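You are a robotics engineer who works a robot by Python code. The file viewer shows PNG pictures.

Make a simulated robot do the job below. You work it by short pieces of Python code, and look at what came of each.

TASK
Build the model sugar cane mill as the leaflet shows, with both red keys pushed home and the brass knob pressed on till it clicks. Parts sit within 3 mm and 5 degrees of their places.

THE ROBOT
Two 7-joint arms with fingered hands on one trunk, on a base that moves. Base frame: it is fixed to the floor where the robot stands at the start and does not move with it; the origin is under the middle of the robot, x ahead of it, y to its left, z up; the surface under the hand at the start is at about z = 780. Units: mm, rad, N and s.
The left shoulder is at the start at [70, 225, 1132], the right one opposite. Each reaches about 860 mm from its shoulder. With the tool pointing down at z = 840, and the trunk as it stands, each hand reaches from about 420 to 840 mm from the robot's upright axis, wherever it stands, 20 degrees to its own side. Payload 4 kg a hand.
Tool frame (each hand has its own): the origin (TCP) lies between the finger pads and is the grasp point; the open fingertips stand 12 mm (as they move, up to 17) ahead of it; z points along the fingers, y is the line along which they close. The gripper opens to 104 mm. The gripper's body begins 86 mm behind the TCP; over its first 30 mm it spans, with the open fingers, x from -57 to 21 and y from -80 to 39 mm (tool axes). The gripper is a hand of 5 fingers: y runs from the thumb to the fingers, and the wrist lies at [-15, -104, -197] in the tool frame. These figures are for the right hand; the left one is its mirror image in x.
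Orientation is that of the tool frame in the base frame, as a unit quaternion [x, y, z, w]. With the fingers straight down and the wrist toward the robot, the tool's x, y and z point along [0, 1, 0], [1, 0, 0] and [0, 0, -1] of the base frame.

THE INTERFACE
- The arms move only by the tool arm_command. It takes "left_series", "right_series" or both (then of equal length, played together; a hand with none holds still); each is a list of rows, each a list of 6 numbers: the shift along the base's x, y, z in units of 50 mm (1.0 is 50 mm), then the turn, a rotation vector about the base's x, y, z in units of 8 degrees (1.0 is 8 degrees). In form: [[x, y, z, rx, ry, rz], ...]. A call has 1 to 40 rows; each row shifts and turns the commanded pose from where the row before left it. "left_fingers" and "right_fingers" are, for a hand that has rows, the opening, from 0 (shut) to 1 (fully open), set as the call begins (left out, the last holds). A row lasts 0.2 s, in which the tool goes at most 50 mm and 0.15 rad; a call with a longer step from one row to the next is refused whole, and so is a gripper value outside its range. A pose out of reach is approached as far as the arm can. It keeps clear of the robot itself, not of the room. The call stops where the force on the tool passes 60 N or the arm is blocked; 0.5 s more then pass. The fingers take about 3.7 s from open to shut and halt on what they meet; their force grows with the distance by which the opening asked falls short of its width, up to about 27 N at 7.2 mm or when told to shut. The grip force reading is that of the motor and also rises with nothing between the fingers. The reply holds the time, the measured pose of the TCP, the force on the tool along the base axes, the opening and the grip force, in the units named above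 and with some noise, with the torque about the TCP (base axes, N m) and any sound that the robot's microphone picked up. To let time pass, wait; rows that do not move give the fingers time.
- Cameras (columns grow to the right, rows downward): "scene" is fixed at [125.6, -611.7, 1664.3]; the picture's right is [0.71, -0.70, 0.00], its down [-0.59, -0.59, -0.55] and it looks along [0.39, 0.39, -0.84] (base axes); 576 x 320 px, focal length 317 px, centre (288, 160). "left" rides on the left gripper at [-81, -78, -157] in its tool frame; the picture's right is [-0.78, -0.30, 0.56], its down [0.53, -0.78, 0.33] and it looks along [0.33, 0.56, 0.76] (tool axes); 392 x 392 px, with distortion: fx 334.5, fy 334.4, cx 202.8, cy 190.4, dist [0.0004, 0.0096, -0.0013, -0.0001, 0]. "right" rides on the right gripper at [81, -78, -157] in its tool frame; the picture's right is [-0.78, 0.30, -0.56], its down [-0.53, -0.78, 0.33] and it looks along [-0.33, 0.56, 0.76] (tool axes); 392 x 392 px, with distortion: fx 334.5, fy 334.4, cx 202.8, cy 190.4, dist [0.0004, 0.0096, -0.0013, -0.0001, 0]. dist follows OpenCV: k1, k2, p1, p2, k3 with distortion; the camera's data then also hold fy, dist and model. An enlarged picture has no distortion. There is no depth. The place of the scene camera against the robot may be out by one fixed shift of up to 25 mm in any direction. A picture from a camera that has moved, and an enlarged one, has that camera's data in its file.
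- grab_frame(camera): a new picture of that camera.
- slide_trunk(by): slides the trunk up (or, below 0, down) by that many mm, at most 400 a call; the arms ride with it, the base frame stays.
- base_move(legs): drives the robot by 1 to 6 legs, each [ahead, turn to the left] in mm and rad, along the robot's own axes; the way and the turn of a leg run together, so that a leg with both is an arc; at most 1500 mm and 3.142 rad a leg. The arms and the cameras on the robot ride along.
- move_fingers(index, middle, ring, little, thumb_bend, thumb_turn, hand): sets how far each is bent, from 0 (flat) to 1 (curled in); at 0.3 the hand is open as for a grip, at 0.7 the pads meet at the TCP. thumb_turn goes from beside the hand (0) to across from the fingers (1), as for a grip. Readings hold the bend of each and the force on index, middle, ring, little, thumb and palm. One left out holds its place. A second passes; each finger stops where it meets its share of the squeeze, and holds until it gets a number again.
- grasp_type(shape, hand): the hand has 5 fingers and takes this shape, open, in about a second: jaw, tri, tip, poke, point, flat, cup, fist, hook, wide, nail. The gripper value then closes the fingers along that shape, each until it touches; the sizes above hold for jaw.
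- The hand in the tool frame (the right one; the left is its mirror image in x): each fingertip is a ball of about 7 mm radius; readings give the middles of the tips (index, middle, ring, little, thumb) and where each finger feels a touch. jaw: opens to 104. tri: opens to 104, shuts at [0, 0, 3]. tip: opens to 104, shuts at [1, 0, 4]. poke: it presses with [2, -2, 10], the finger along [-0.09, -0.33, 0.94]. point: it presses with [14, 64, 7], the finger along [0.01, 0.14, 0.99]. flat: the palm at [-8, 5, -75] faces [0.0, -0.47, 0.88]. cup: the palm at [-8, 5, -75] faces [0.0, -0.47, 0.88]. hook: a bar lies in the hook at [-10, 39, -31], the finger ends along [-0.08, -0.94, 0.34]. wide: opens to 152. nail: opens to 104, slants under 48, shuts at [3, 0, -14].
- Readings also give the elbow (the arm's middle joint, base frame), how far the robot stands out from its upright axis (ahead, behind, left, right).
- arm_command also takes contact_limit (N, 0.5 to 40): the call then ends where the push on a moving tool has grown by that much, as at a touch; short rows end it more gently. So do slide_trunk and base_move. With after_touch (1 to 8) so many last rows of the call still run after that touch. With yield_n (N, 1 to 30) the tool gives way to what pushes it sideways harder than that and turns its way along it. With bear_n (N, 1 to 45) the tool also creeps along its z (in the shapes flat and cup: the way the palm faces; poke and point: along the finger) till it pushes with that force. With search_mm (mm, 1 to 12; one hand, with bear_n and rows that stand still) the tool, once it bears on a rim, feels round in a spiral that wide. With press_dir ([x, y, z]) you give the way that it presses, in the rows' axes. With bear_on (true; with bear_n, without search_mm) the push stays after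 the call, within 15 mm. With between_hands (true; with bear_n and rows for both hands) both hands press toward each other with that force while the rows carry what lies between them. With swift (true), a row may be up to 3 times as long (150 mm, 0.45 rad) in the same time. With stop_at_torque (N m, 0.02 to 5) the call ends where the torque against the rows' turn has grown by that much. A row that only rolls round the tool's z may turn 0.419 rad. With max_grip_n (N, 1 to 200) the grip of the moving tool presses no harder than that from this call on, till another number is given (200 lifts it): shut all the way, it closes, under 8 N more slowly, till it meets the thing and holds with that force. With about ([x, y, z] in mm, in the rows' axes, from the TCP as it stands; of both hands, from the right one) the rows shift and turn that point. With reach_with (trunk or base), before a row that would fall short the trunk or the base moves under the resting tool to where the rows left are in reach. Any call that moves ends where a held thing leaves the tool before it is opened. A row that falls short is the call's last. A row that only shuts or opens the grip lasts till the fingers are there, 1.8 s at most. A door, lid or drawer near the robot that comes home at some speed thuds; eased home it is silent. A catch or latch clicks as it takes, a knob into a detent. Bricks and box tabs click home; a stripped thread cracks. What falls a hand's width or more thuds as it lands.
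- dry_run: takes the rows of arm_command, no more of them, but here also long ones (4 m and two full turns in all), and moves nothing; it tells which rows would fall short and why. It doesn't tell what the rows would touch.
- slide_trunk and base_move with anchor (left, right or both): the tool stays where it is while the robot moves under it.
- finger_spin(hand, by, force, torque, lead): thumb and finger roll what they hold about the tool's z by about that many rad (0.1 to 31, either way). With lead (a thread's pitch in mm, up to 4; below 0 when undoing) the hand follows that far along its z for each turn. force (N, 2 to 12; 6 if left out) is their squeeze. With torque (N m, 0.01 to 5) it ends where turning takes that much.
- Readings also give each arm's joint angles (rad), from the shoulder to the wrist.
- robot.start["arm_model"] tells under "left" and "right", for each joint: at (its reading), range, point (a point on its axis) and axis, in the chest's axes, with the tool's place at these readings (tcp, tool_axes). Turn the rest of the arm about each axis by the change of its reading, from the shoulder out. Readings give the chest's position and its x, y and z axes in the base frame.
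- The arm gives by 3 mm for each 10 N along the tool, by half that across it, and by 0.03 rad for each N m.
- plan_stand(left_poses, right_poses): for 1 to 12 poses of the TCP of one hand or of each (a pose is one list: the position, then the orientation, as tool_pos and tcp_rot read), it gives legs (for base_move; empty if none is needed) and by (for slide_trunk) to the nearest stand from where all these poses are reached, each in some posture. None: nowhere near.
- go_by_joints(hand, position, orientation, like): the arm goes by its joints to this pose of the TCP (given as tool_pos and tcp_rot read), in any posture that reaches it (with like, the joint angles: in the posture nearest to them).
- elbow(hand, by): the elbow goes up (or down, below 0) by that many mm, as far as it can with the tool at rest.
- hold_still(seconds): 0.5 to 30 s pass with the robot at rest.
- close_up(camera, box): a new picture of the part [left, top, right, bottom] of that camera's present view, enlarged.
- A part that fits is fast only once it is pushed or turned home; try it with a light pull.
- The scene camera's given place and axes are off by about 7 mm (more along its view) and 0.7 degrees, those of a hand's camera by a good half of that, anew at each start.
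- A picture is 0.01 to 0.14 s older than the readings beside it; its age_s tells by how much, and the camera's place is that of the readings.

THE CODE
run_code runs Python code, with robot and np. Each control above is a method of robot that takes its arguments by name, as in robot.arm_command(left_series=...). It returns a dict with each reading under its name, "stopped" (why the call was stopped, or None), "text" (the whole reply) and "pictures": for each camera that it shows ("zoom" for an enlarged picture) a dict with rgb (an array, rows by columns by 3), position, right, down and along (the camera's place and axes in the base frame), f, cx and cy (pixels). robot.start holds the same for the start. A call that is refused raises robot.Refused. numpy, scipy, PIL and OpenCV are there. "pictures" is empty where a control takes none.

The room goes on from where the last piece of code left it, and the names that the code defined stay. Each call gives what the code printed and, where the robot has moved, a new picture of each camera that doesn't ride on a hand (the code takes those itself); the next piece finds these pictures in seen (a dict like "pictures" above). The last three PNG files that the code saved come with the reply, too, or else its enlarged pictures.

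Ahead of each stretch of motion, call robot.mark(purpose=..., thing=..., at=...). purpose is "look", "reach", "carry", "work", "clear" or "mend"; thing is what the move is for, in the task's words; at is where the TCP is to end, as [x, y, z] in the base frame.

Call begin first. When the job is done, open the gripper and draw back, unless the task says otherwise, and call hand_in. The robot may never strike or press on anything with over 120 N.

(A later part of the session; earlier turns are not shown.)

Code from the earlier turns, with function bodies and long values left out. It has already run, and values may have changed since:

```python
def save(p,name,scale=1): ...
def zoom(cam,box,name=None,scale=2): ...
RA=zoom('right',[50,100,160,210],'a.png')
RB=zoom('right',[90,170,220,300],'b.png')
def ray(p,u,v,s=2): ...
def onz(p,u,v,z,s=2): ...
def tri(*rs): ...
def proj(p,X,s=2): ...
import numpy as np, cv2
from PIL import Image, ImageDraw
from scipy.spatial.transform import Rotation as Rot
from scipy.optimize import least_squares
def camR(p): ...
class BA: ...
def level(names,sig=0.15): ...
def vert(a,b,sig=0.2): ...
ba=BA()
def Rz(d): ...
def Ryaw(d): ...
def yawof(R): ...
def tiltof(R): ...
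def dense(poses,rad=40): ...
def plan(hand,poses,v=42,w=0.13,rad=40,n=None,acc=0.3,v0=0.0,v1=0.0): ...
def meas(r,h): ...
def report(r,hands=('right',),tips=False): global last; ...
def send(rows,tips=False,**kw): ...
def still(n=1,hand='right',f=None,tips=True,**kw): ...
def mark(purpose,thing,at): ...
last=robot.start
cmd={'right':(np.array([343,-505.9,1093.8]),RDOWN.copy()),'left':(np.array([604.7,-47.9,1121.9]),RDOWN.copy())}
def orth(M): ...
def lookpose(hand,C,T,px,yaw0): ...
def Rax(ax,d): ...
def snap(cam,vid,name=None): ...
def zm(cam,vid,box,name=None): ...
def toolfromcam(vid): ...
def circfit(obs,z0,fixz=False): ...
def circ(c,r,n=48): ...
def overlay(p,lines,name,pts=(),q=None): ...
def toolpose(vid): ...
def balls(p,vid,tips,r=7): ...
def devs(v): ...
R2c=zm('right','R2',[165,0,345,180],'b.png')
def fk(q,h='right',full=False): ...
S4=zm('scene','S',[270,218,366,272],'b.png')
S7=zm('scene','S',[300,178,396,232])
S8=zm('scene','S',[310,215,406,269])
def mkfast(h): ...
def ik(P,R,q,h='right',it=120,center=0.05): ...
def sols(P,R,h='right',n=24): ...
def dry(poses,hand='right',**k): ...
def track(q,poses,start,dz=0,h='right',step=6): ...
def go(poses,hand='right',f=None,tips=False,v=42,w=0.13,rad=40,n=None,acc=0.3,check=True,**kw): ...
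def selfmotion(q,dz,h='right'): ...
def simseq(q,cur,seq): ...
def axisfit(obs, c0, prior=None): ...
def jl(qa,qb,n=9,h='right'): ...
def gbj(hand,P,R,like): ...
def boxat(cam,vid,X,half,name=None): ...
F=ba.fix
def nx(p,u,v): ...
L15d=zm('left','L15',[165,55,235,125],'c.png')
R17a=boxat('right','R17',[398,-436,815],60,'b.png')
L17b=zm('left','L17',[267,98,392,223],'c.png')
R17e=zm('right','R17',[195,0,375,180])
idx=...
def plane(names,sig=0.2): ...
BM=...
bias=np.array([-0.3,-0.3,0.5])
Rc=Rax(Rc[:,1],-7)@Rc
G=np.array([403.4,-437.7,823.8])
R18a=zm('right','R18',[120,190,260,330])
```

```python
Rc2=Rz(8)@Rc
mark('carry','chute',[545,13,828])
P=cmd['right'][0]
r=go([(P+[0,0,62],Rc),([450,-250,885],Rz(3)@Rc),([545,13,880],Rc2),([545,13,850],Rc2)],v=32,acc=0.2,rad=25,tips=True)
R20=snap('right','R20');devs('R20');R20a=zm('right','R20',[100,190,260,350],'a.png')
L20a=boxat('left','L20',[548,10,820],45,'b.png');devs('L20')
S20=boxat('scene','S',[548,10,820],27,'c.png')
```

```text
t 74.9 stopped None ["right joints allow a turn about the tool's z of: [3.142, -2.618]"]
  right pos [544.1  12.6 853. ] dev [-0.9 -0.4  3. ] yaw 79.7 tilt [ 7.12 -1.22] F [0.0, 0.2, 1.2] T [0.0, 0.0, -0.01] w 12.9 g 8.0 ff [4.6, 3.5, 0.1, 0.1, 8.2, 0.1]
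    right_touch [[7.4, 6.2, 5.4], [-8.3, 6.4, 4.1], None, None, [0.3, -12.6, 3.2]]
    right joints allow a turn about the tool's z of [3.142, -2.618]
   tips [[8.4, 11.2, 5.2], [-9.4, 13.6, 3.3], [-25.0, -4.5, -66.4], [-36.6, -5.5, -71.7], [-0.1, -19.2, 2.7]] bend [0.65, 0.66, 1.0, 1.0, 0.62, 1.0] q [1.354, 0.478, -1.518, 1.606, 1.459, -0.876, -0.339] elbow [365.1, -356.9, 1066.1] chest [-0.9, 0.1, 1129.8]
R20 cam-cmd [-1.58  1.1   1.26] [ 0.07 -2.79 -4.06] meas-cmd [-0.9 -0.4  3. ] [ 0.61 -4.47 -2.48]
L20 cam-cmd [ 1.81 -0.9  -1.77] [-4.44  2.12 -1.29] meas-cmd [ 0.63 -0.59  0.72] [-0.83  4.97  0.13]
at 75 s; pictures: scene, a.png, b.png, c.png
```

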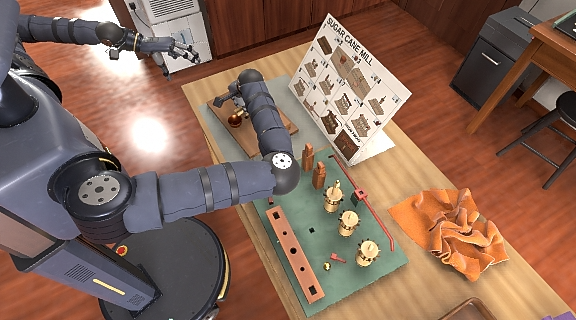

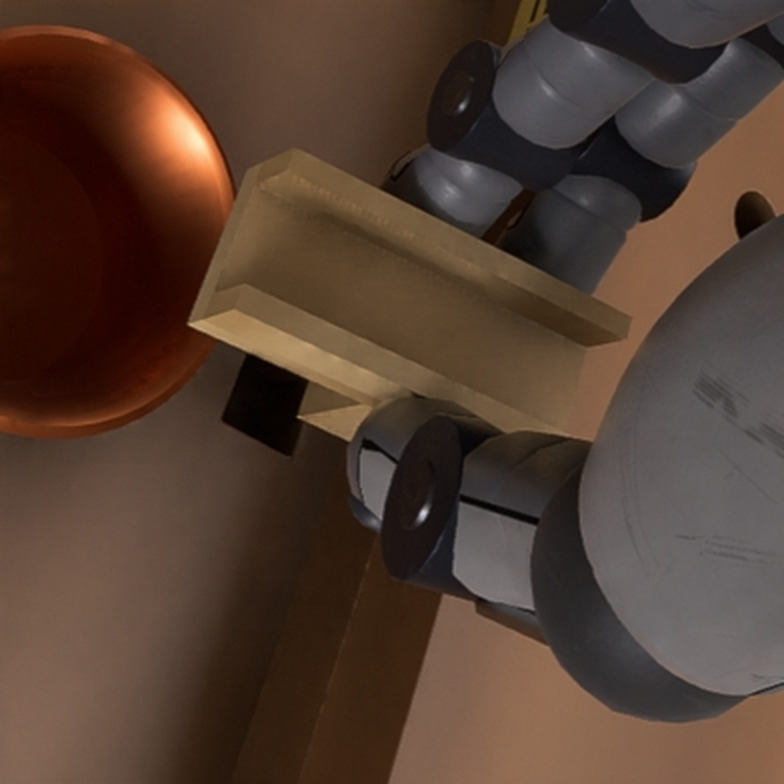

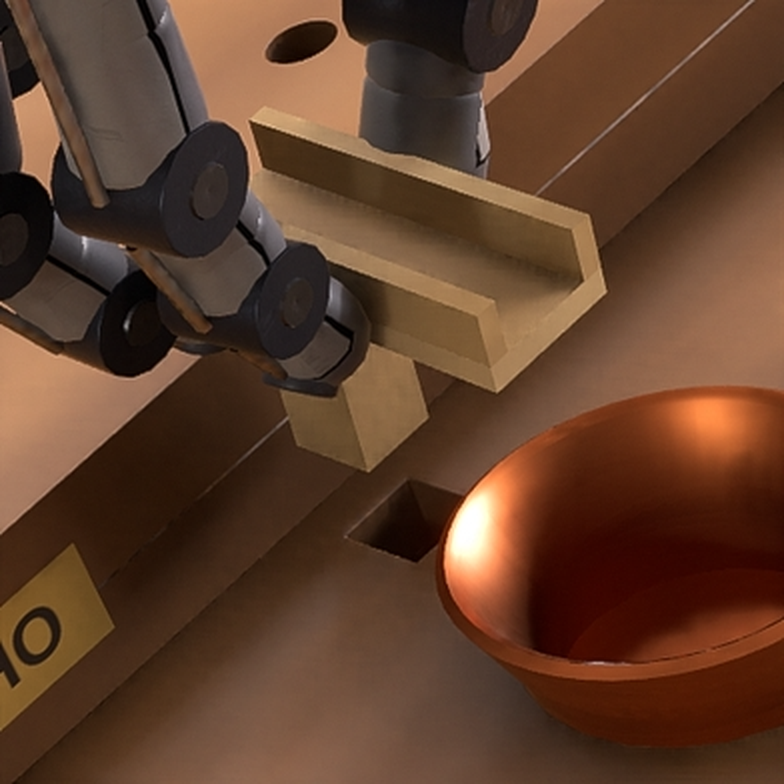

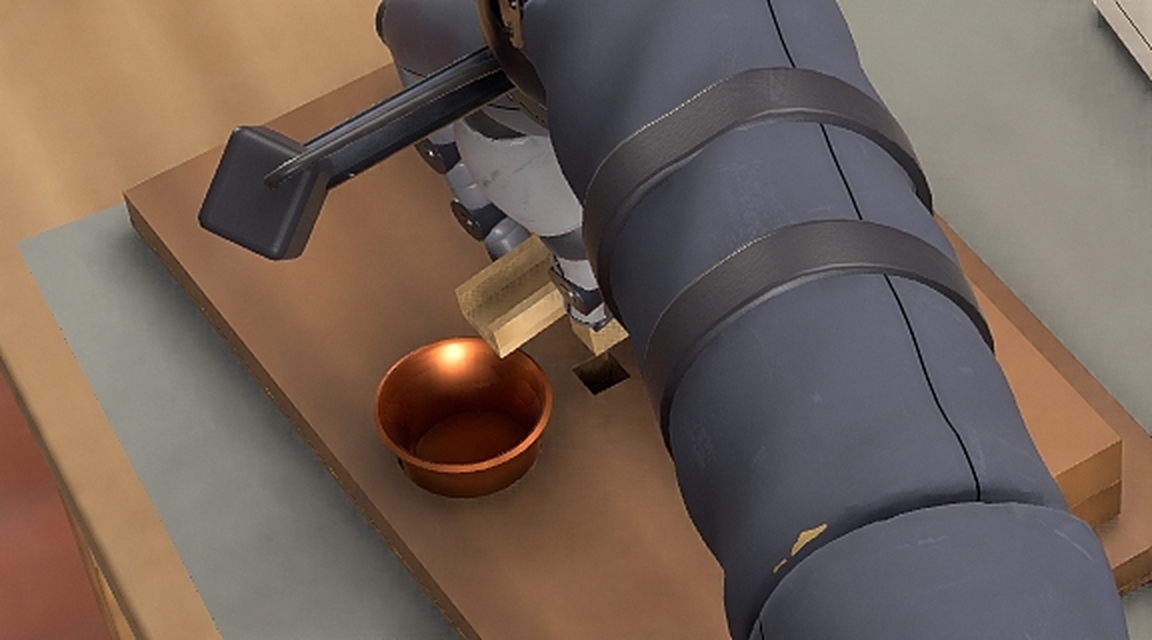

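```python
def align(vid,*pobs):
    # pobs: (pic,{name or xyz:(u,v)})
    def res(x):
        ba.dv[vid]=x;out=list(x/np.array([1,1,1,2.5,2.5,2.5]))
        for p,k in pobs:
            q=F(p)
            for n,uv in k.items():out+=list((proj(q,ba.pts[n])-uv)/1.2)
        return np.array(out)
    s=least_squares(res,np.zeros(6));ba.dv[vid]=s.x;print(vid,'dv',s.x,'px res',s.fun[6:]*1.2)
align('L20',(L20a,dict(sq_bl=(344,536),sq_fl=(417,563),sq_br=(409,478),h3=(301,41),lab_tr=(73,544),lab_br=(115,627))))
align('R20',(R20a,dict(sq_fr=(220,418),sq_br=(294,459))))
print(proj(F(S20),np.array([ba.pts[k] for k in('sq_fr','sq_fl','sq_br')])))
def T2(*a):
    X,e=tri(*[ray(F(p),*uv) for p,uv in zip(a[::2],a[1::2])]);print('   ',X,e);return X
fl=T2(L20a,(478,317),R20a,(294,148));fr=T2(L20a,(589,213),R20a,(236,309));bfr=T2(L20a,(607,289),R20a,(187,323),S20,(502,359));pfr=T2(L20a,(429,415),R20a,(297,416),S20,(596,356))
def rigid(model,obs,x0,prior=None,npar=0):
    # model(par)->dict ; obs: (pic,{name:(u,v) | (nameA,nameB):[(u,v)..]})
    def res(x):
        M=model(x[6:]);R=Rot.from_rotvec(np.radians([x[3],x[4],0])).as_matrix()@Rz(x[5]);out=[]
        for p,k in obs:
            q=F(p)
            for n,uv in k.items():
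                if isinstance(n,tuple):
                    a,b=[proj(q,x[:3]+R@np.array(M[m],float)) for m in n];d=(b-a)/np.linalg.norm(b-a)
                    out+=[((np.array(w)-a)@[d[1],-d[0]])/1.5 for w in uv]
                else:out+=list((proj(q,x[:3]+R@np.array(M[n],float))-uv)/1.5)
        if prior:out+=list(prior(x))
        return np.array(out)
    s=least_squares(res,np.array(x0,float),loss='soft_l1',f_scale=1.5);x=s.x;sd=np.sqrt(np.diag(np.linalg.pinv(s.jac.T@s.jac)))
    print('pos',x[:3],'rx,ry,yaw',x[3:6],'par',x[6:],'\n   sd',sd,'max res px %.1f'%(np.abs(s.fun).max()*1.5))
    return x[:3],Rot.from_rotvec(np.radians([x[3],x[4],0])).as_matrix()@Rz(x[5]),x[6:]
def chute(p):
    a,H,sl,ub,Lc,hh=p;s,c=np.sin(np.radians(sl)),np.cos(np.radians(sl));M={}
    for n,(i,j) in dict(bl=(1,1),br=(1,-1),fl=(-1,1),fr=(-1,-1)).items():
        M['p'+n]=[i*a,j*a,0];M['P'+n]=[i*a,j*a,15];l=0 if i>0 else Lc
        M['t'+n]=[ub-l*c,j*10,H-l*s];M['b'+n]=[ub-l*c+hh*s,j*10,H-l*s-hh*c]
    return M
Xc,Rch,par=rigid(chute,[(L20a,{'pbl':(297,445),'pfl':(367,473),'pfr':(429,415),'tbr':(266,106),'tfr':(589,213),'tfl':(478,317),'bfl':(497,394),'bfr':(607,289),('pfl','Pfl'):[(343,388)],('pfr','Pfr'):[(412,360)],('pbl','Pbl'):[(281,392)]}),(R20a,{'pfr':(297,416),'tfl':(294,148),'tbl':(631,317),'tfr':(236,309),'bfr':(187,323),('pfr','pbr'):[(350,441)]}),(S20,{'pfr':(596,356),'pfl':(572,330),'pbr':(627,337)})],[553,10,812,0,0,-8,5.5,38,8,10,48.5,9])
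BU=np.array([np.cos(np.radians(-7.94)),np.sin(np.radians(-7.94)),0]);BV=np.array([-BU[1],BU[0],0])
print('hole',ba.pts['sq'],'base yaw',np.degrees(np.arctan2(*(ba.pts['h1']-ba.pts['h3'])[1::-1]))-90)
```

```text
L20 dv [ 0.03 -0.62 -0.15  2.05  1.66 -1.17] px res [ 1.85  0.19 -0.96 -0.17  1.06  0.92 -0.61  1.09 -0.94 -1.22 -0.3  -0.72]
R20 dv [ 1.36 -1.08 -0.28 -1.4  -1.06 -0.9 ] px res [ 2.6   2.02 -2.53 -1.74]
[[594.88 395.41]
 [572.65 368.6 ]
 [630.73 376.73]]
    [516.45  22.99 848.08] [0.2, 0.2]
    [514.27   3.17 847.93] [0.16, 0.16]
    [515.34   3.29 836.04] [0.28, 0.3, 0.13]
    [548.21   4.48 810.28] [0.22, 0.27, 0.05]
pos [555.     9.83 810.8 ] rx,ry,yaw [ 1.16 -4.57 -6.33] par [ 6.05 44.31  4.55 11.24 48.51 12.49] 
   sd [0.16 0.11 0.18 0.23 0.94 0.18 0.07 0.43 1.06 0.71 0.23 0.29] max res px 4.8
hole [552.87   9.84 794.78] base yaw -8.02951042080187
at 75 s; pictures: none, as the robot has not moved
```

```python
L20b=boxat('left','L20',[550,10,815],30,'a.png');R20b=boxat('right','R20',[551,5,810],30,'b.png')
print([k for k in dir() if k in('b',)])
```

```text
['b']
at 75 s; pictures: a.png, b.png
```

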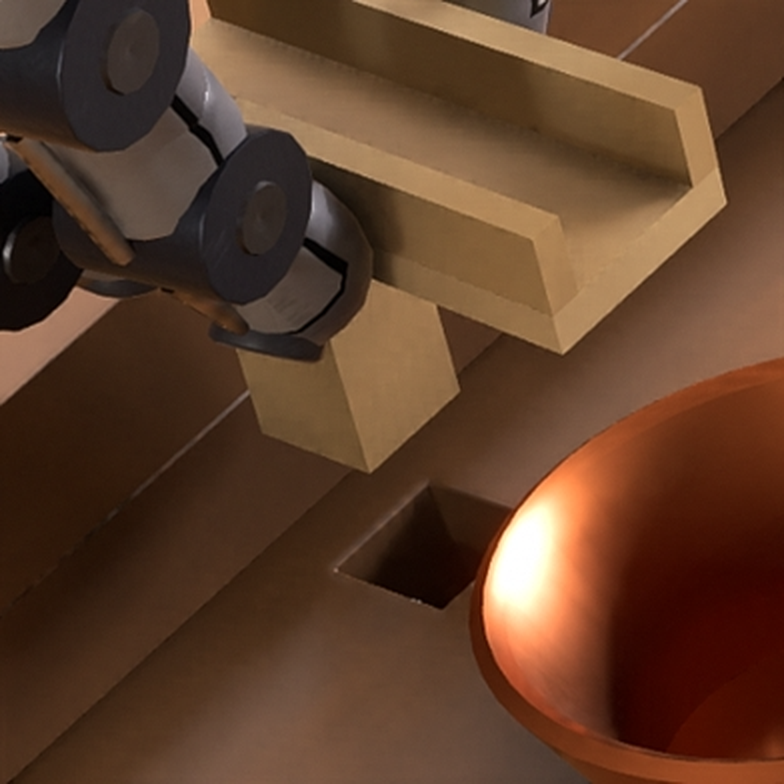

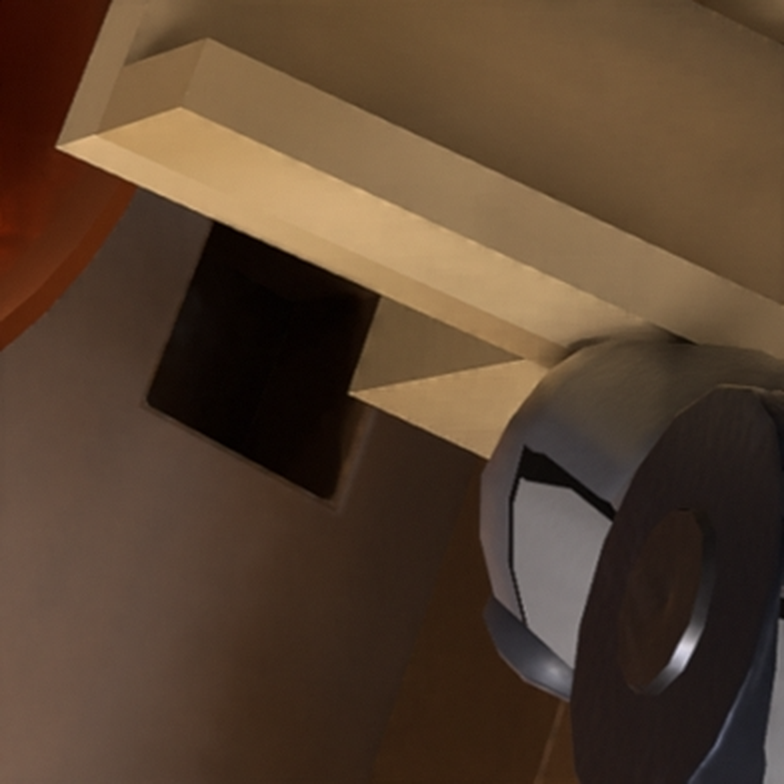

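```python
align('L20',(L20b,dict(sq_bl=(337,570),sq_fl=(443,608),sq_br=(431,484))),(L20a,dict(h3=(301,41),lab_tr=(73,544),lab_br=(115,627))))
align('R20',(R20b,dict(sq_fr=(146,403),sq_br=(335,504))))
Xc,Rch,par=rigid(chute,[(L20b,{'pbl':(263,432),'pfl':(370,474),'pfr':(460,388),'tfr':(700,86),'tfl':(533,240),'bfl':(562,355),'bfr':(727,201),('pfl','Pfl'):[(331,345)],('pfr','Pfr'):[(436,305)],('pbl','Pbl'):[(237,350)]}),(L20a,{'tbr':(266,106)}),(R20b,{'pfr':(348,393),('pfr','Pfr'):[(524,359)],('pfr','pbr'):[(489,460)],('pfr','pfl'):[(381,297)],'tfr':(181,107),'bfr':(56,147),('tfr','tbr'):[(620,333)],('bfr','bbr'):[(545,367)]}),(R20a,{'tfl':(294,148),'tbl':(631,317)})],[553,10,812,0,0,-8,5.5,38,8,10,48.5,9])
```

```text
L20 dv [ 0.14 -0.54 -0.38  2.06  1.02 -1.67] px res [-0.4  -0.54 -1.06  1.32  1.85 -0.46 -0.35  1.15 -0.4  -1.07  0.31 -0.51]
R20 dv [ 1.88 -0.83 -0.84 -1.13 -0.52 -1.29] px res [ 2.39  0.85 -2.39 -0.73]
pos [554.98   9.89 810.77] rx,ry,yaw [ 1.23 -5.51 -6.5 ] par [ 6.12 43.14  2.64 12.54 48.87 12.12] 
   sd [0.11 0.06 0.15 0.17 0.57 0.16 0.05 0.47 0.74 0.5  0.27 0.19] max res px 18.3
at 75 s; pictures: none, as the robot has not moved
```

```python
def wire(M,X,R,edges):return [np.array([X+R@np.array(M[n],float) for n in e.split()]) for e in edges]
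M=chute(par);W_=wire(M,Xc,Rch,['pbl pbr pfr pfl pbl','pfr Pfr','pfl Pfl','pbl Pbl','tbl tbr tfr tfl tbl','bbr bfr bfl bbl','tfr bfr'])
overlay(L20b,W_,'a.png');overlay(R20b,W_,'b.png')
Xp,Rp_,par2=rigid(lambda p:chute([p[0],40,8,10,48,12]),[(L20b,{'pbl':(263,432),'pfl':(370,474),'pfr':(460,388),('pfl','Pfl'):[(331,345)],('pfr','Pfr'):[(436,305)],('pbl','Pbl'):[(237,350)]}),(R20b,{'pfr':(348,393),('pfr','Pfr'):[(524,359)],('pfr','pbr'):[(489,460)],('pfr','pfl'):[(381,297)]})],[553,10,812,0,0,-8,6])
```

```text
pos [554.99   9.8  810.76] rx,ry,yaw [ 0.77 -5.16 -7.18] par [6.11] 
   sd [0.11 0.06 0.14 0.34 0.51 0.41 0.05] max res px 4.4
at 75 s; pictures: a.png, b.png
```

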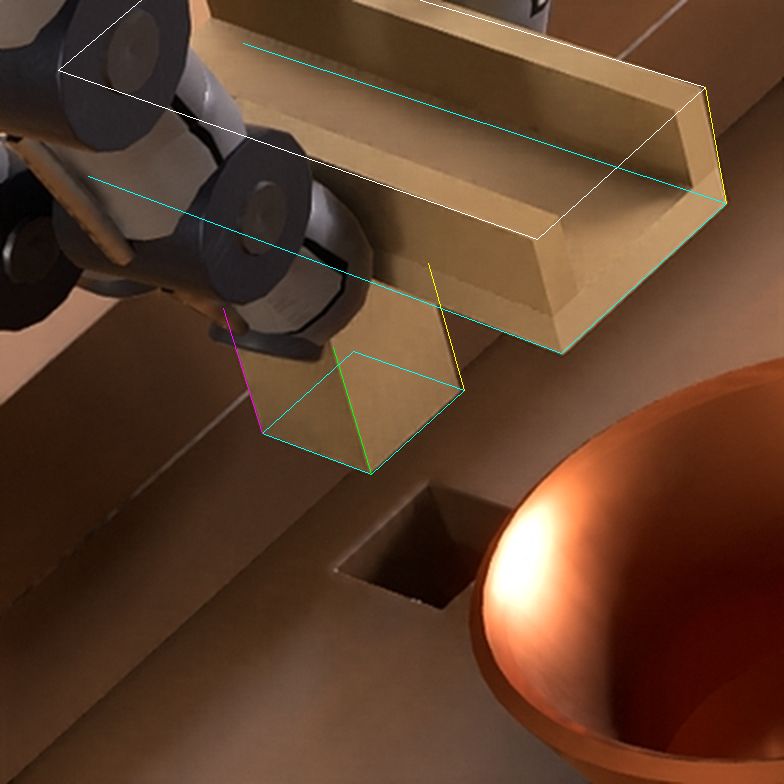

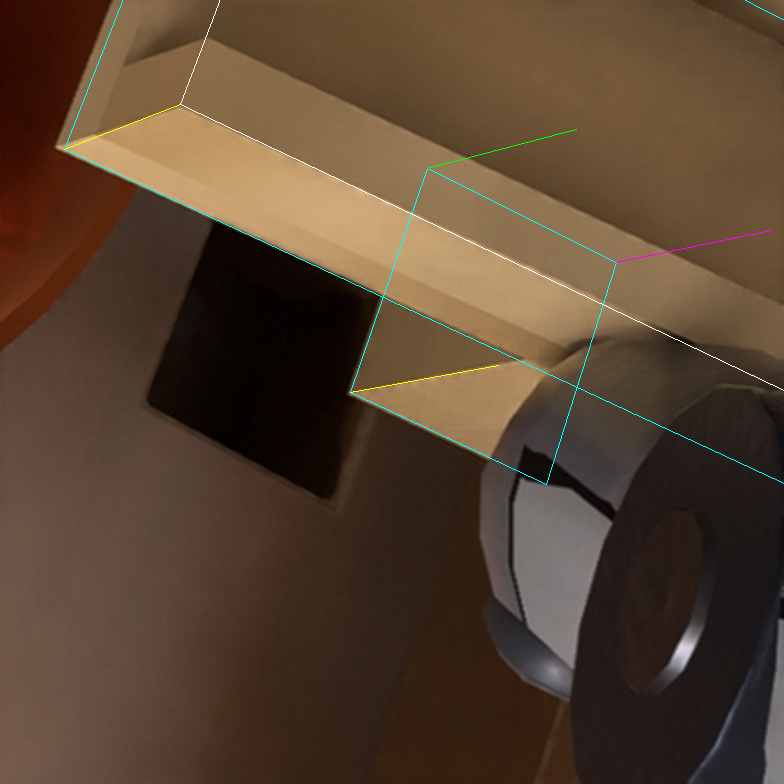

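```python
def target(X,R,Xd,Rd,vid,hand='right'):
    tp=toolpose(vid)[0];dR=Rd@R.T
    return (cmd[hand][0]+(np.array(Xd)+dR@(tp-X)-tp),dR@cmd[hand][1])
def Rxyz(rx,ry,yaw):return Rot.from_rotvec(np.radians([rx,ry,0])).as_matrix()@Rz(yaw)
Tg=target(np.array([555,9.85,810.8]),Rxyz(1,-5.2,-6.8),ba.pts['sq']+[0,0,2.5],Rz(-8),'R20');print(Tg[0])
r=go([Tg],v=6,w=0.04)
L21b=boxat('left','L21',[551,10,805],30,'a.png');R21b=boxat('right','R21',[551,5,800],30,'b.png');devs('R21');S21=boxat('scene','S',[548,10,820],27,'c.png')
```

```text
[546.58  13.81 837.12]
t 76.6 stopped None ["right joints allow a turn about the tool's z of: [3.491, -1.92]"]
  right pos [544.6  14.  838.6] dev [-1.98  0.19  1.48] yaw 78.6 tilt [ 1.82 -2.48] F [-0.6, -0.2, -0.4] T [-0.02, -0.01, -0.03] w 12.9 g 8.9 ff [4.6, 3.4, 0.0, 0.0, 8.1, 0.1]
    right_touch [[8.0, 5.8, 4.5], [-9.1, 6.6, 3.2], None, None, [0.3, -12.7, 2.6]]
    right joints allow a turn about the tool's z of [3.491, -1.92]
R21 cam-cmd [-0.7   0.02 -0.89] [-4.95 -2.89 -2.28] meas-cmd [-1.98  0.19  1.48] [-3.72 -3.21 -1.39]
at 77 s; pictures: scene, a.png, b.png, c.png
```

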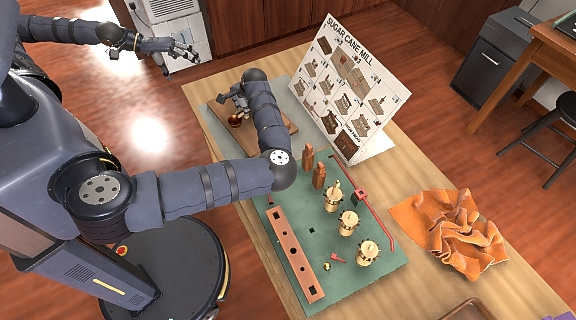

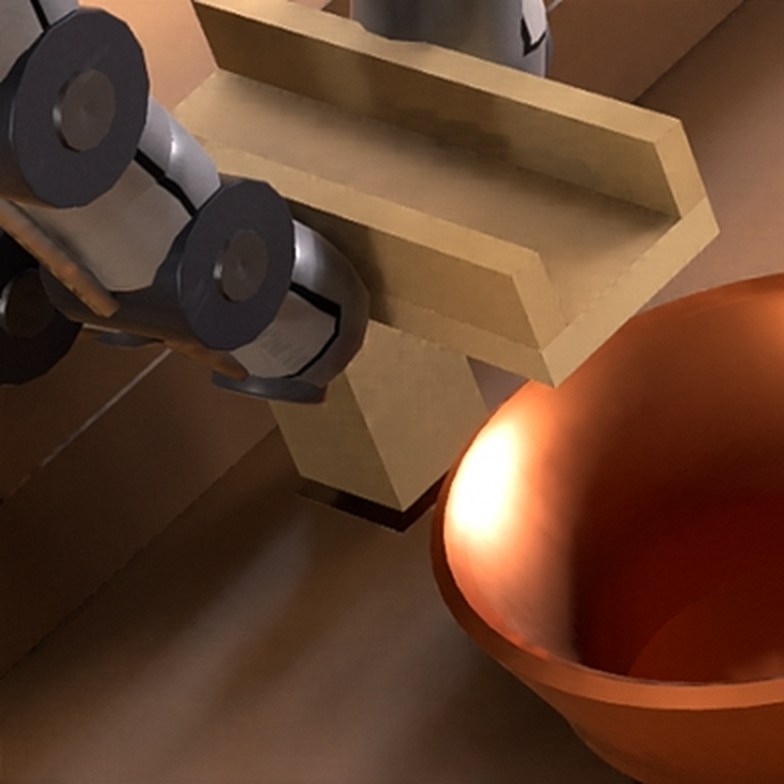

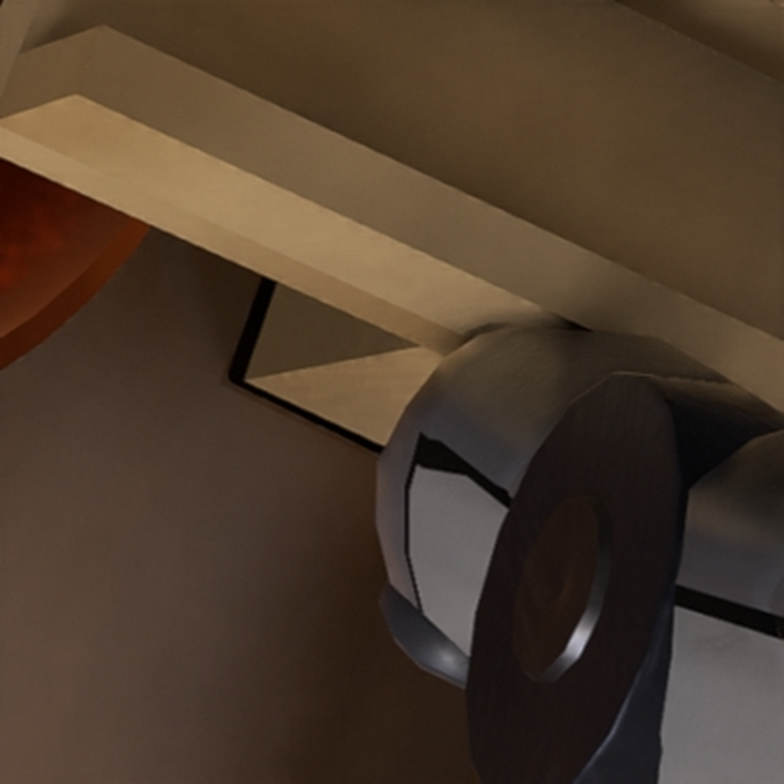

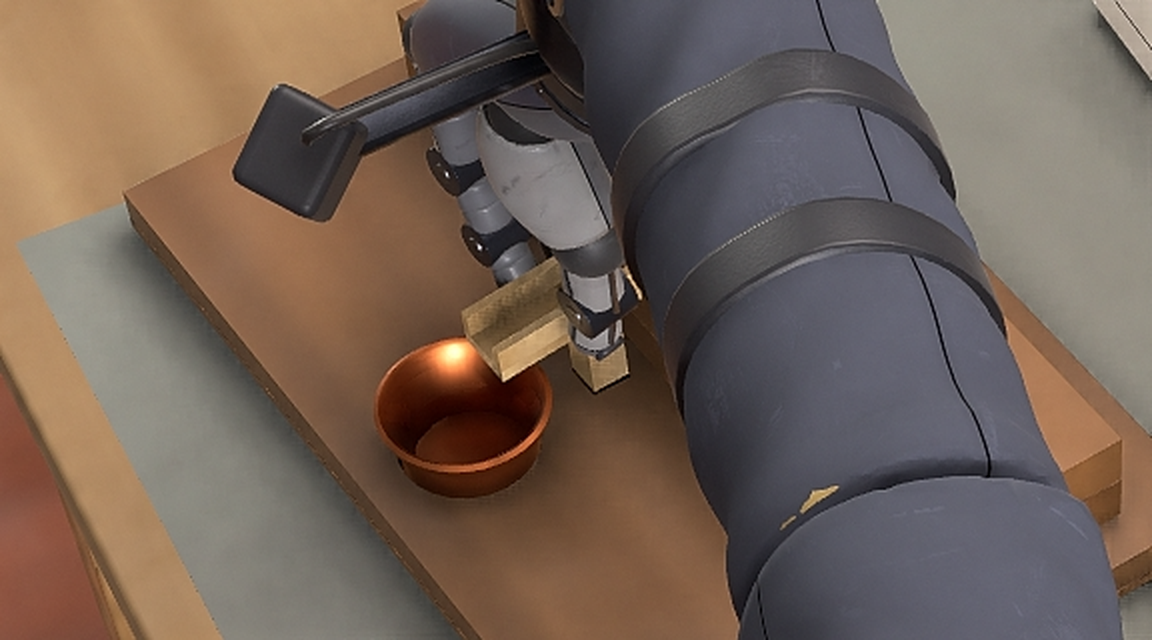

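```python
devl={h:meas(last,h)[0]-cmd[h][0] for h in cmd}
def send(rows,tips=False,**kw):
    r=robot.arm_command(**{h+'_series':v for h,v in rows.items()},**kw)
    for h,v in rows.items():
        p,R=cmd[h];path=[(p,R)]
        for x in v:
            for k in range(20):
                p=p+np.array(x[:3])*2.5;R=Rot.from_rotvec(np.radians(np.array(x[3:])*0.4)).as_matrix()@R;path.append((p,R))
        cmd[h]=(p,R);pm,Rm=meas(r,h)
        if r['stopped'] and "row's line" in r['stopped']:
            cmd[h]=min(path,key=lambda a:np.linalg.norm(a[0]-(pm-devl[h])));print('  (planned end',p,'got',cmd[h][0],')')
        elif r['stopped'] or 'bear_n' in kw or 'yield_n' in kw or 'out of reach' in r['text']:
            print('  (planned end',p,')');cmd[h]=(pm-devl[h],R if Rot.from_matrix(Rm@R.T).magnitude()<0.015 else Rm)
        elif np.linalg.norm(r[h+'_contact_force'])<2.5:devl[h]=0.5*devl[h]+0.5*(pm-p)
    report(r,tuple(rows),tips);return r
mark('work','chute',cmd['right'][0]+[0,0,-14])
r=go([(cmd['right'][0]+[0,0,-17],cmd['right'][1])],v=2.5,contact_limit=5,tips=True)
L22b=boxat('left','L22',[548,10,805],36,'a.png');R22b=zm('right','R22',[100,190,260,350],'b.png');devs('R22');S22=boxat('scene','S',[548,10,820],27,'c.png')
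```

```text
(planned end [546.58  13.81 820.12] got [546.58  13.81 825.03] )
t 79.2 stopped stopped in row 10 (right hand): the force on the tool changed by as much as was asked; the commanded pose now lies on the row's line, as far along as the tool got ["right joints allow a turn about the tool's z of: [3.491, -1.745]", "stopped in row 10 (right hand): the force on the tool changed by as much as was asked; the commanded pose now lies on the row's line, as far along as the tool got"]
  right pos [543.5  13.2 826.5] dev [-3.08 -0.61  1.47] yaw 78.6 tilt [ 2.05 -2.51] F [0.9, 0.9, 1.8] T [0.01, 0.0, -0.01] w 13.4 g 7.9 ff [5.6, 2.9, 0.0, 0.1, 8.5, 0.1]
    right_touch [[9.4, 6.3, 4.4], [-8.6, 7.4, 4.4], None, None, [1.0, -14.5, 3.6]]
    right joints allow a turn about the tool's z of [3.491, -1.745]
   tips [[8.7, 11.5, 4.0], [-9.4, 13.6, 3.3], [-25.0, -4.5, -66.4], [-36.6, -5.5, -71.7], [-0.1, -19.2, 2.7]] bend [0.66, 0.66, 1.0, 1.0, 0.62, 1.0] q [1.314, 0.429, -1.518, 1.501, 1.517, -0.911, -0.379] elbow [369.3, -343.2, 1052.7] chest [-1.2, 0.0, 1129.8]
R22 cam-cmd [-1.4   1.32 -0.84] [-4.9  -4.48 -1.4 ] meas-cmd [-3.08 -0.61  1.47] [-4.11 -7.19 -1.32]
at 79 s; pictures: scene, a.png, b.png, c.png
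```

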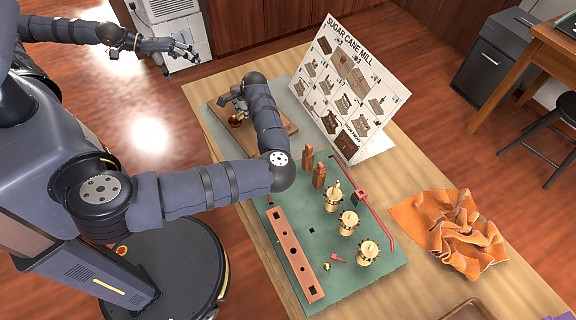

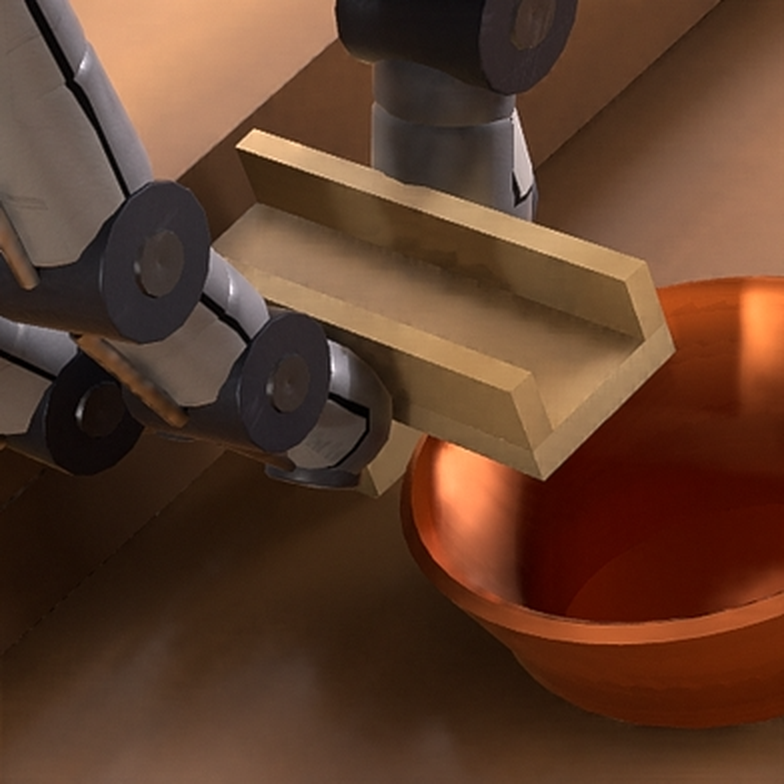

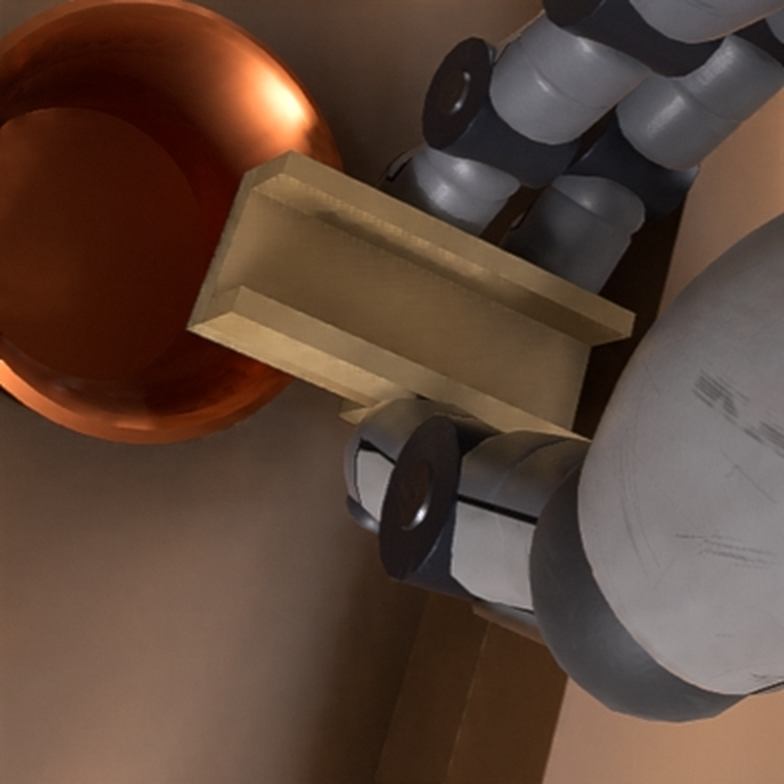

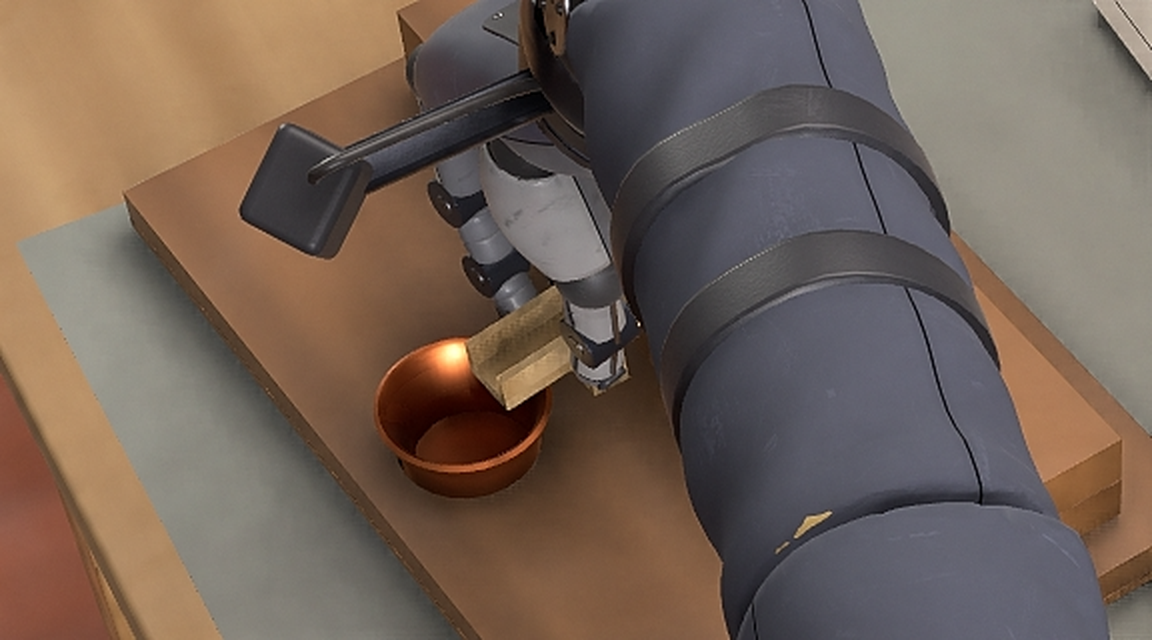

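```python
def sameas(vid,ref):
    o,R=ba.pose(ref);ba.dv[vid]=np.zeros(6);o1,R1_=ba.pose(vid);ba.dv[vid]=np.r_[o-o1,Rot.from_matrix(R@R1_.T).as_rotvec()*1e3]
def zat(p,uv,xy):
    o,d=ray(F(p),*uv);t=((np.array(xy)[:2]-o[:2])@d[:2])/(d[:2]@d[:2]);X=o+t*d;return X[2],np.linalg.norm(X[:2]-np.array(xy)[:2])
print([zat(L15d,uv,ba.pts['pl_fr']) for uv in[(374,355),(494,407),(526,420)]])
print([zat(R2c,uv,ba.pts['pl_fr']) for uv in[(81,177),(41,210),(30,219)]])
print([zat(R2c,uv,ba.pts['blk_fr']) for uv in[(528,373),(459,408),(405,436)]])
sameas('L22','L20');ba.dv['R22']=ba.dv['R20'].copy()
X,R_,_=rigid(lambda p:chute(par),[(L22b,{'tfr':(645,260),'tfl':(511,392),'bfl':(543,481),'bfr':(676,347),'tbr':(254,128)}),(S22,{'bfr':(508,409)})],[553,10,785,0,0,-8])
print('rim',circfit([(L17b,[(670,503),(465,630),(600,716),(520,548),(500,690),(770,657),(770,528)]),(S20,[(373,405),(552,405),(462,474),(460,337)])],809.5))
```

```text
[(np.float64(794.7959388140459), np.float64(0.014488335584366966)), (np.float64(782.7939973508082), np.float64(0.061962964191280966)), (np.float64(779.5177332058915), np.float64(0.14279344017494766))]
[(np.float64(794.8290505955819), np.float64(0.23896290880042476)), (np.float64(782.8144481901559), np.float64(0.09004718139477685)), (np.float64(779.3934485971052), np.float64(0.03703316253184245))]
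[(np.float64(828.5735201851073), np.float64(0.019545812412039752)), (np.float64(810.9228496795703), np.float64(0.31782171259387143)), (np.float64(796.0375283863178), np.float64(0.4476775127208054))]
pos [553.35   8.76 785.4 ] rx,ry,yaw [-2.67 -2.31 -7.78] par [] 
   sd [0.34 0.6  0.33 0.72 0.37 0.27] max res px 3.0
rim (array([507.74,  16.74, 810.97,  26.24]), np.float64(0.79))
at 79 s; pictures: none, as the robot has not moved
```

```python
zm0=ba.pts['mat_bl'][2]
d1=circfit([(S7,[(320,185),(415,270),(507,190),(355,121),(485,243),(345,241)]),(RA,[(216,280),(310,195),(355,414),(460,325),(262,372),(238,220),(425,392)])],880);print('r1 disc',d1)
d2=circfit([(S7,[(502,478),(600,390),(698,482),(600,570)]),(RB,[(208,115),(290,30),(397,138),(312,221)])],880);print('r2 disc',d2)
d3=circfit([(S8,[(609,400),(705,305),(819,412),(720,508)]),(RB,[(495,425),(568,335),(662,442),(587,528)])],880);print('r3 disc',d3)
print('r1 bottom',circfit([(S7,[(286,330),(375,417),(310,390),(440,390)]),(RA,[(107,465),(140,540),(225,578),(300,552)])],zm0+1,True))
print('shaft',circfit([(S7,[(381,183),(415,215),(446,195)]),(RA,[(298,297),(345,344),(382,325)])],d1[0][2],True))
print('axle',circfit([(S8,[(690,404),(714,428),(735,416)]),(RB,[(564,430),(585,452)])],d3[0][2],True))
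print('square top');sq1=[T2(S7,a,RA,b) for a,b in [((445,74),(465,170)),((482,67),(507,144)),((419,46),(421,123))]]
print('square bottom');T2(S7,(433,120),RA,(431,220))
for n in('r1tip','r2tip','r3tip'):print(ba.pts[n])
def ortho(p,c,z,half,name=None,res=8):
    n=int(2*half*res);g=(np.arange(n)+.5)/res-half
    X=np.stack([c[0]-g[:,None]+0*g[None,:],c[1]-g[None,:]+0*g[:,None],np.full((n,n),z)],-1)
    uv=proj(F(p),X.reshape(-1,3),1).reshape(n,n,2).astype(np.float32)-.5
    im=cv2.remap(p['rgb'],uv[...,0],uv[...,1],cv2.INTER_CUBIC)
    if name:Image.fromarray(im).save(name)
    return im
print('teeth r1')
for a,b in [((281,196),(154,331)),((298,252),(196,412)),((345,299),(272,462)),((410,316),(367,474)),((475,306),(440,450)),((520,270),(484,390)),((538,211),(487,318))]:
    X=tri(ray(F(S7),*a),ray(F(RA),*b));d=X[0][:2]-d1[0][:2];print(X,np.hypot(*d).round(1),(np.degrees(np.arctan2(d[1],d[0]))%30).round(1))
```

```text
r1 disc (array([ 505.17, -429.01,  880.41,   21.34]), np.float64(0.54))
r2 disc (array([ 480.29, -505.11,  879.7 ,   21.6 ]), np.float64(0.4))
r3 disc (array([ 452.03, -590.88,  879.82,   21.58]), np.float64(0.21))
r1 bottom (array([ 504.87, -429.65,  800.03,   21.13]), np.float64(0.39))
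shaft (array([ 505.18, -429.21,  880.41,    7.6 ]), np.float64(0.3))
axle (array([ 451.7 , -591.06,  879.82,    4.57]), np.float64(0.31))
square top
    [ 500.23 -431.77  941.26] [0.94, 0.94]
    [ 508.55 -435.44  940.71] [0.05, 0.05]
    [ 502.04 -422.88  941.38] [0.26, 0.26]
square bottom
    [ 498.68 -432.64  925.67] [0.07, 0.07]
[ 505.08 -428.93  951.14]
[ 479.84 -504.88  906.06]
[ 451.73 -590.01  905.99]
teeth r1
(array([ 486.35, -406.48,  869.57]), [0.03, 0.03]) 29.3 9.9
(array([ 477.65, -419.33,  870.  ]), [0.52, 0.52]) 29.2 10.6
(array([ 477.48, -434.36,  868.77]), [0.1, 0.1]) 28.2 10.9
(array([ 482.92, -448.62,  873.38]), [0.06, 0.06]) 29.7 11.4
(array([ 495.78, -457.18,  872.53]), [0.15, 0.15]) 29.7 11.6
(array([ 510.14, -458.44,  873.9 ]), [0.49, 0.49]) 29.9 9.6
(array([ 523.92, -451.96,  874.53]), [0.02, 0.02]) 29.6 9.2
at 79 s; pictures: none, as the robot has not moved
```

```python
def tob(X):d=np.array(X)-ba.pts['h2'];return np.array([d@BU,d@BV,d[2]])
def frb(u,v,z):return ba.pts['h2']+u*BU+v*BV+np.array([0,0,z])
for k in('pl_bl','pl_fl','pl_fr','pl_br','blk_fl','blk_br','rL_bl','rL_fr','rR_bl','rR_fr','h1','h3','sq'):print(k,tob(ba.pts[k]))
H=cv2.getPerspectiveTransform(np.float32([(459,202),(340,357),(521,597),(650,437)]),np.float32([tob(ba.pts[k])[:2] for k in('pl_bl','pl_fl','pl_fr','pl_br')]))
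e=cv2.perspectiveTransform(np.float32([[(370,323),(663,423),(511,372),(427,305),(457,268)]]),H)[0];print(e,np.degrees(np.arctan2(e[1,0]-e[0,0],e[0,1]-e[1,1])))
for nm,dd,p,pts in [('r2',d2,S7,[(460,483),(477,548),(528,594),(598,611),(666,601),(713,562),(731,499),(590,365),(523,379),(476,421),(658,387),(708,433)]),('r3',d3,S8,[(562,406),(583,477),(640,528),(714,550),(787,539),(836,491),(851,421),(697,275),(627,291),(579,336),(770,299),(824,352)]),('r1',d1,S7,[(282,192),(297,246),(345,293),(410,309),(475,299),(522,264),(539,205),(345,97),(300,136),(518,147)])]:
    d=np.array([onz(F(p),u,v,874)[:2] for u,v in pts])-dd[0][:2];print(nm,np.hypot(*d.T).round(1),(np.degrees(np.arctan2(d[:,1],d[:,0]))%30).round(1),(np.degrees(np.arctan2(d[:,1],d[:,0]))%30).mean())
```

```text
pl_bl [ 64.93 149.41 -33.97]
pl_fl [-135.47  150.14  -34.01]
pl_fr [-135.36 -149.85  -33.95]
pl_br [  64.27 -149.97  -33.96]
blk_fl [-39.54 134.33  -0.05]
blk_br [  39.7  -134.8    -0.03]
rL_bl [  7.82 118.04   0.  ]
rL_fr [-7.33 97.51  0.1 ]
rR_bl [  7.26 -97.71  -0.07]
rR_fr [  -7.67 -118.03    0.05]
h1 [ 0.08 51.99  0.02]
h3 [ -0.09 -52.     0.03]
sq [-54.06   0.11 -33.99]
[[ -87.58  146.58]
 [  82.67 -151.24]
 [  -2.99   -2.91]
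 [ -28.18  109.42]
 [  20.31  108.06]] 29.754772
r2 [29.9 30.7 29.9 28.3 28.8 29.4 30.  30.1 29.7 29.8 29.9 30. ] [12.9 12.3 10.3 10.7 11.7 10.5 11.5 11.7 12.5 12.6 11.3 12.5] 11.722260554173674
r3 [30.5 30.8 29.4 28.4 28.9 29.2 29.9 30.1 29.7 30.  30.  29.7] [12.6 11.2  9.5 10.2 11.7 12.3 12.9 11.9 12.7 12.  11.4 12.2] 11.714618850330092
r1 [29.6 29.6 29.3 28.1 28.6 29.6 30.  29.8 29.4 29.9] [12.4 10.1 10.9 11.3 12.5 11.5 12.9 11.6 11.7 12.9] 11.794842435056665
at 79 s; pictures: none, as the robot has not moved
```

```python
bias=np.array([0.3,-0.5,0.7])
P,R=cmd['right']
mark('clear','chute',P+[0,0,60])
r=still(1,f=36,tips=False)
Rr=Ryaw(10)
G=np.array([505.1,-429.1,902.])-Rr@np.array([-0.3,-0.7,0])
mark('reach','middle roller',G)
r=go([(P+[0,0,90],R),([520,-250,985],Ryaw(35)),([G[0],G[1],990],Rr),(G-bias,Rr)],rad=22,tips=True,f=40)
R23=snap('right','R23','b.png');devs('R23');R23a=zm('right','R23',[70,180,270,380])
def rollerwire(c,a=(0,0,1),big=False):
    a=np.array(a,float);e1=np.cross([0,1,0],a);e1/=np.linalg.norm(e1);e2=np.cross(a,e1);t=np.linspace(0,2*np.pi,49)
    return [np.array(c)+a*h+r_*(np.outer(np.cos(t),e1)+np.outer(np.sin(t),e2)) for h,r_ in [(0,21.6),(-80,21.6),(-6,29.6),(0,7.7 if big else 4.7),(45,7.7) if big else (24,4.7)]]
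overlay(R23a,rollerwire([505.1,-429.1,880.2],big=True),'a.png')
L23b=boxat('left','L23',[548,10,805],36,'c.png');S23=boxat('scene','S',[548,10,820],27)
```

```text
t 80.7 stopped None ["right joints allow a turn about the tool's z of: [3.491, -1.745]"]
  right pos [545.3  16.1 825.5] dev [-1.28  2.29  0.47] yaw 78.6 tilt [ 1.81 -2.6 ] F [0.5, 0.2, -0.2] T [0.02, -0.02, 0.0] w 34.6 g 0.1 ff [0.1, 0.0, 0.1, 0.1, 0.0, 0.0]
    right_mean force [-0.03, -0.08, 0.33]
    right joints allow a turn about the tool's z of [3.491, -1.745]
t 84.7 stopped None ["right joints allow a turn about the tool's z of: [2.793, -2.967]"]
  right pos [ 504.  -427.9  901.5] dev [-1.44  0.28  0.2 ] yaw 9.8 tilt [-0.06 -0.25] F [-1.2, -0.1, 0.5] T [0.03, -0.02, -0.01] w 38.0 g 0.2 ff [0.0, 0.0, 0.0, 0.0, 0.0, 0.0]
    right joints allow a turn about the tool's z of [2.793, -2.967]
   tips [[9.9, 27.3, 4.7], [-9.1, 26.7, 4.1], [-25.8, -6.2, -54.7], [-36.3, -8.4, -62.1], [0.0, -28.1, 2.6]] bend [0.54, 0.54, 0.95, 0.96, 0.55, 1.0] q [1.328, 1.508, -1.41, 1.88, 1.372, -0.871, 0.262] elbow [109.6, -553.4, 1125.2] chest [0.4, -0.5, 1129.6]
R23 cam-cmd [ 0.84  0.92 -2.26] [-5.07  2.23 -3.76] meas-cmd [-1.44  0.28  0.2 ] [-4.35  1.04 -3.2 ]
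at 85 s; pictures: scene, b.png, a.png, c.png
```

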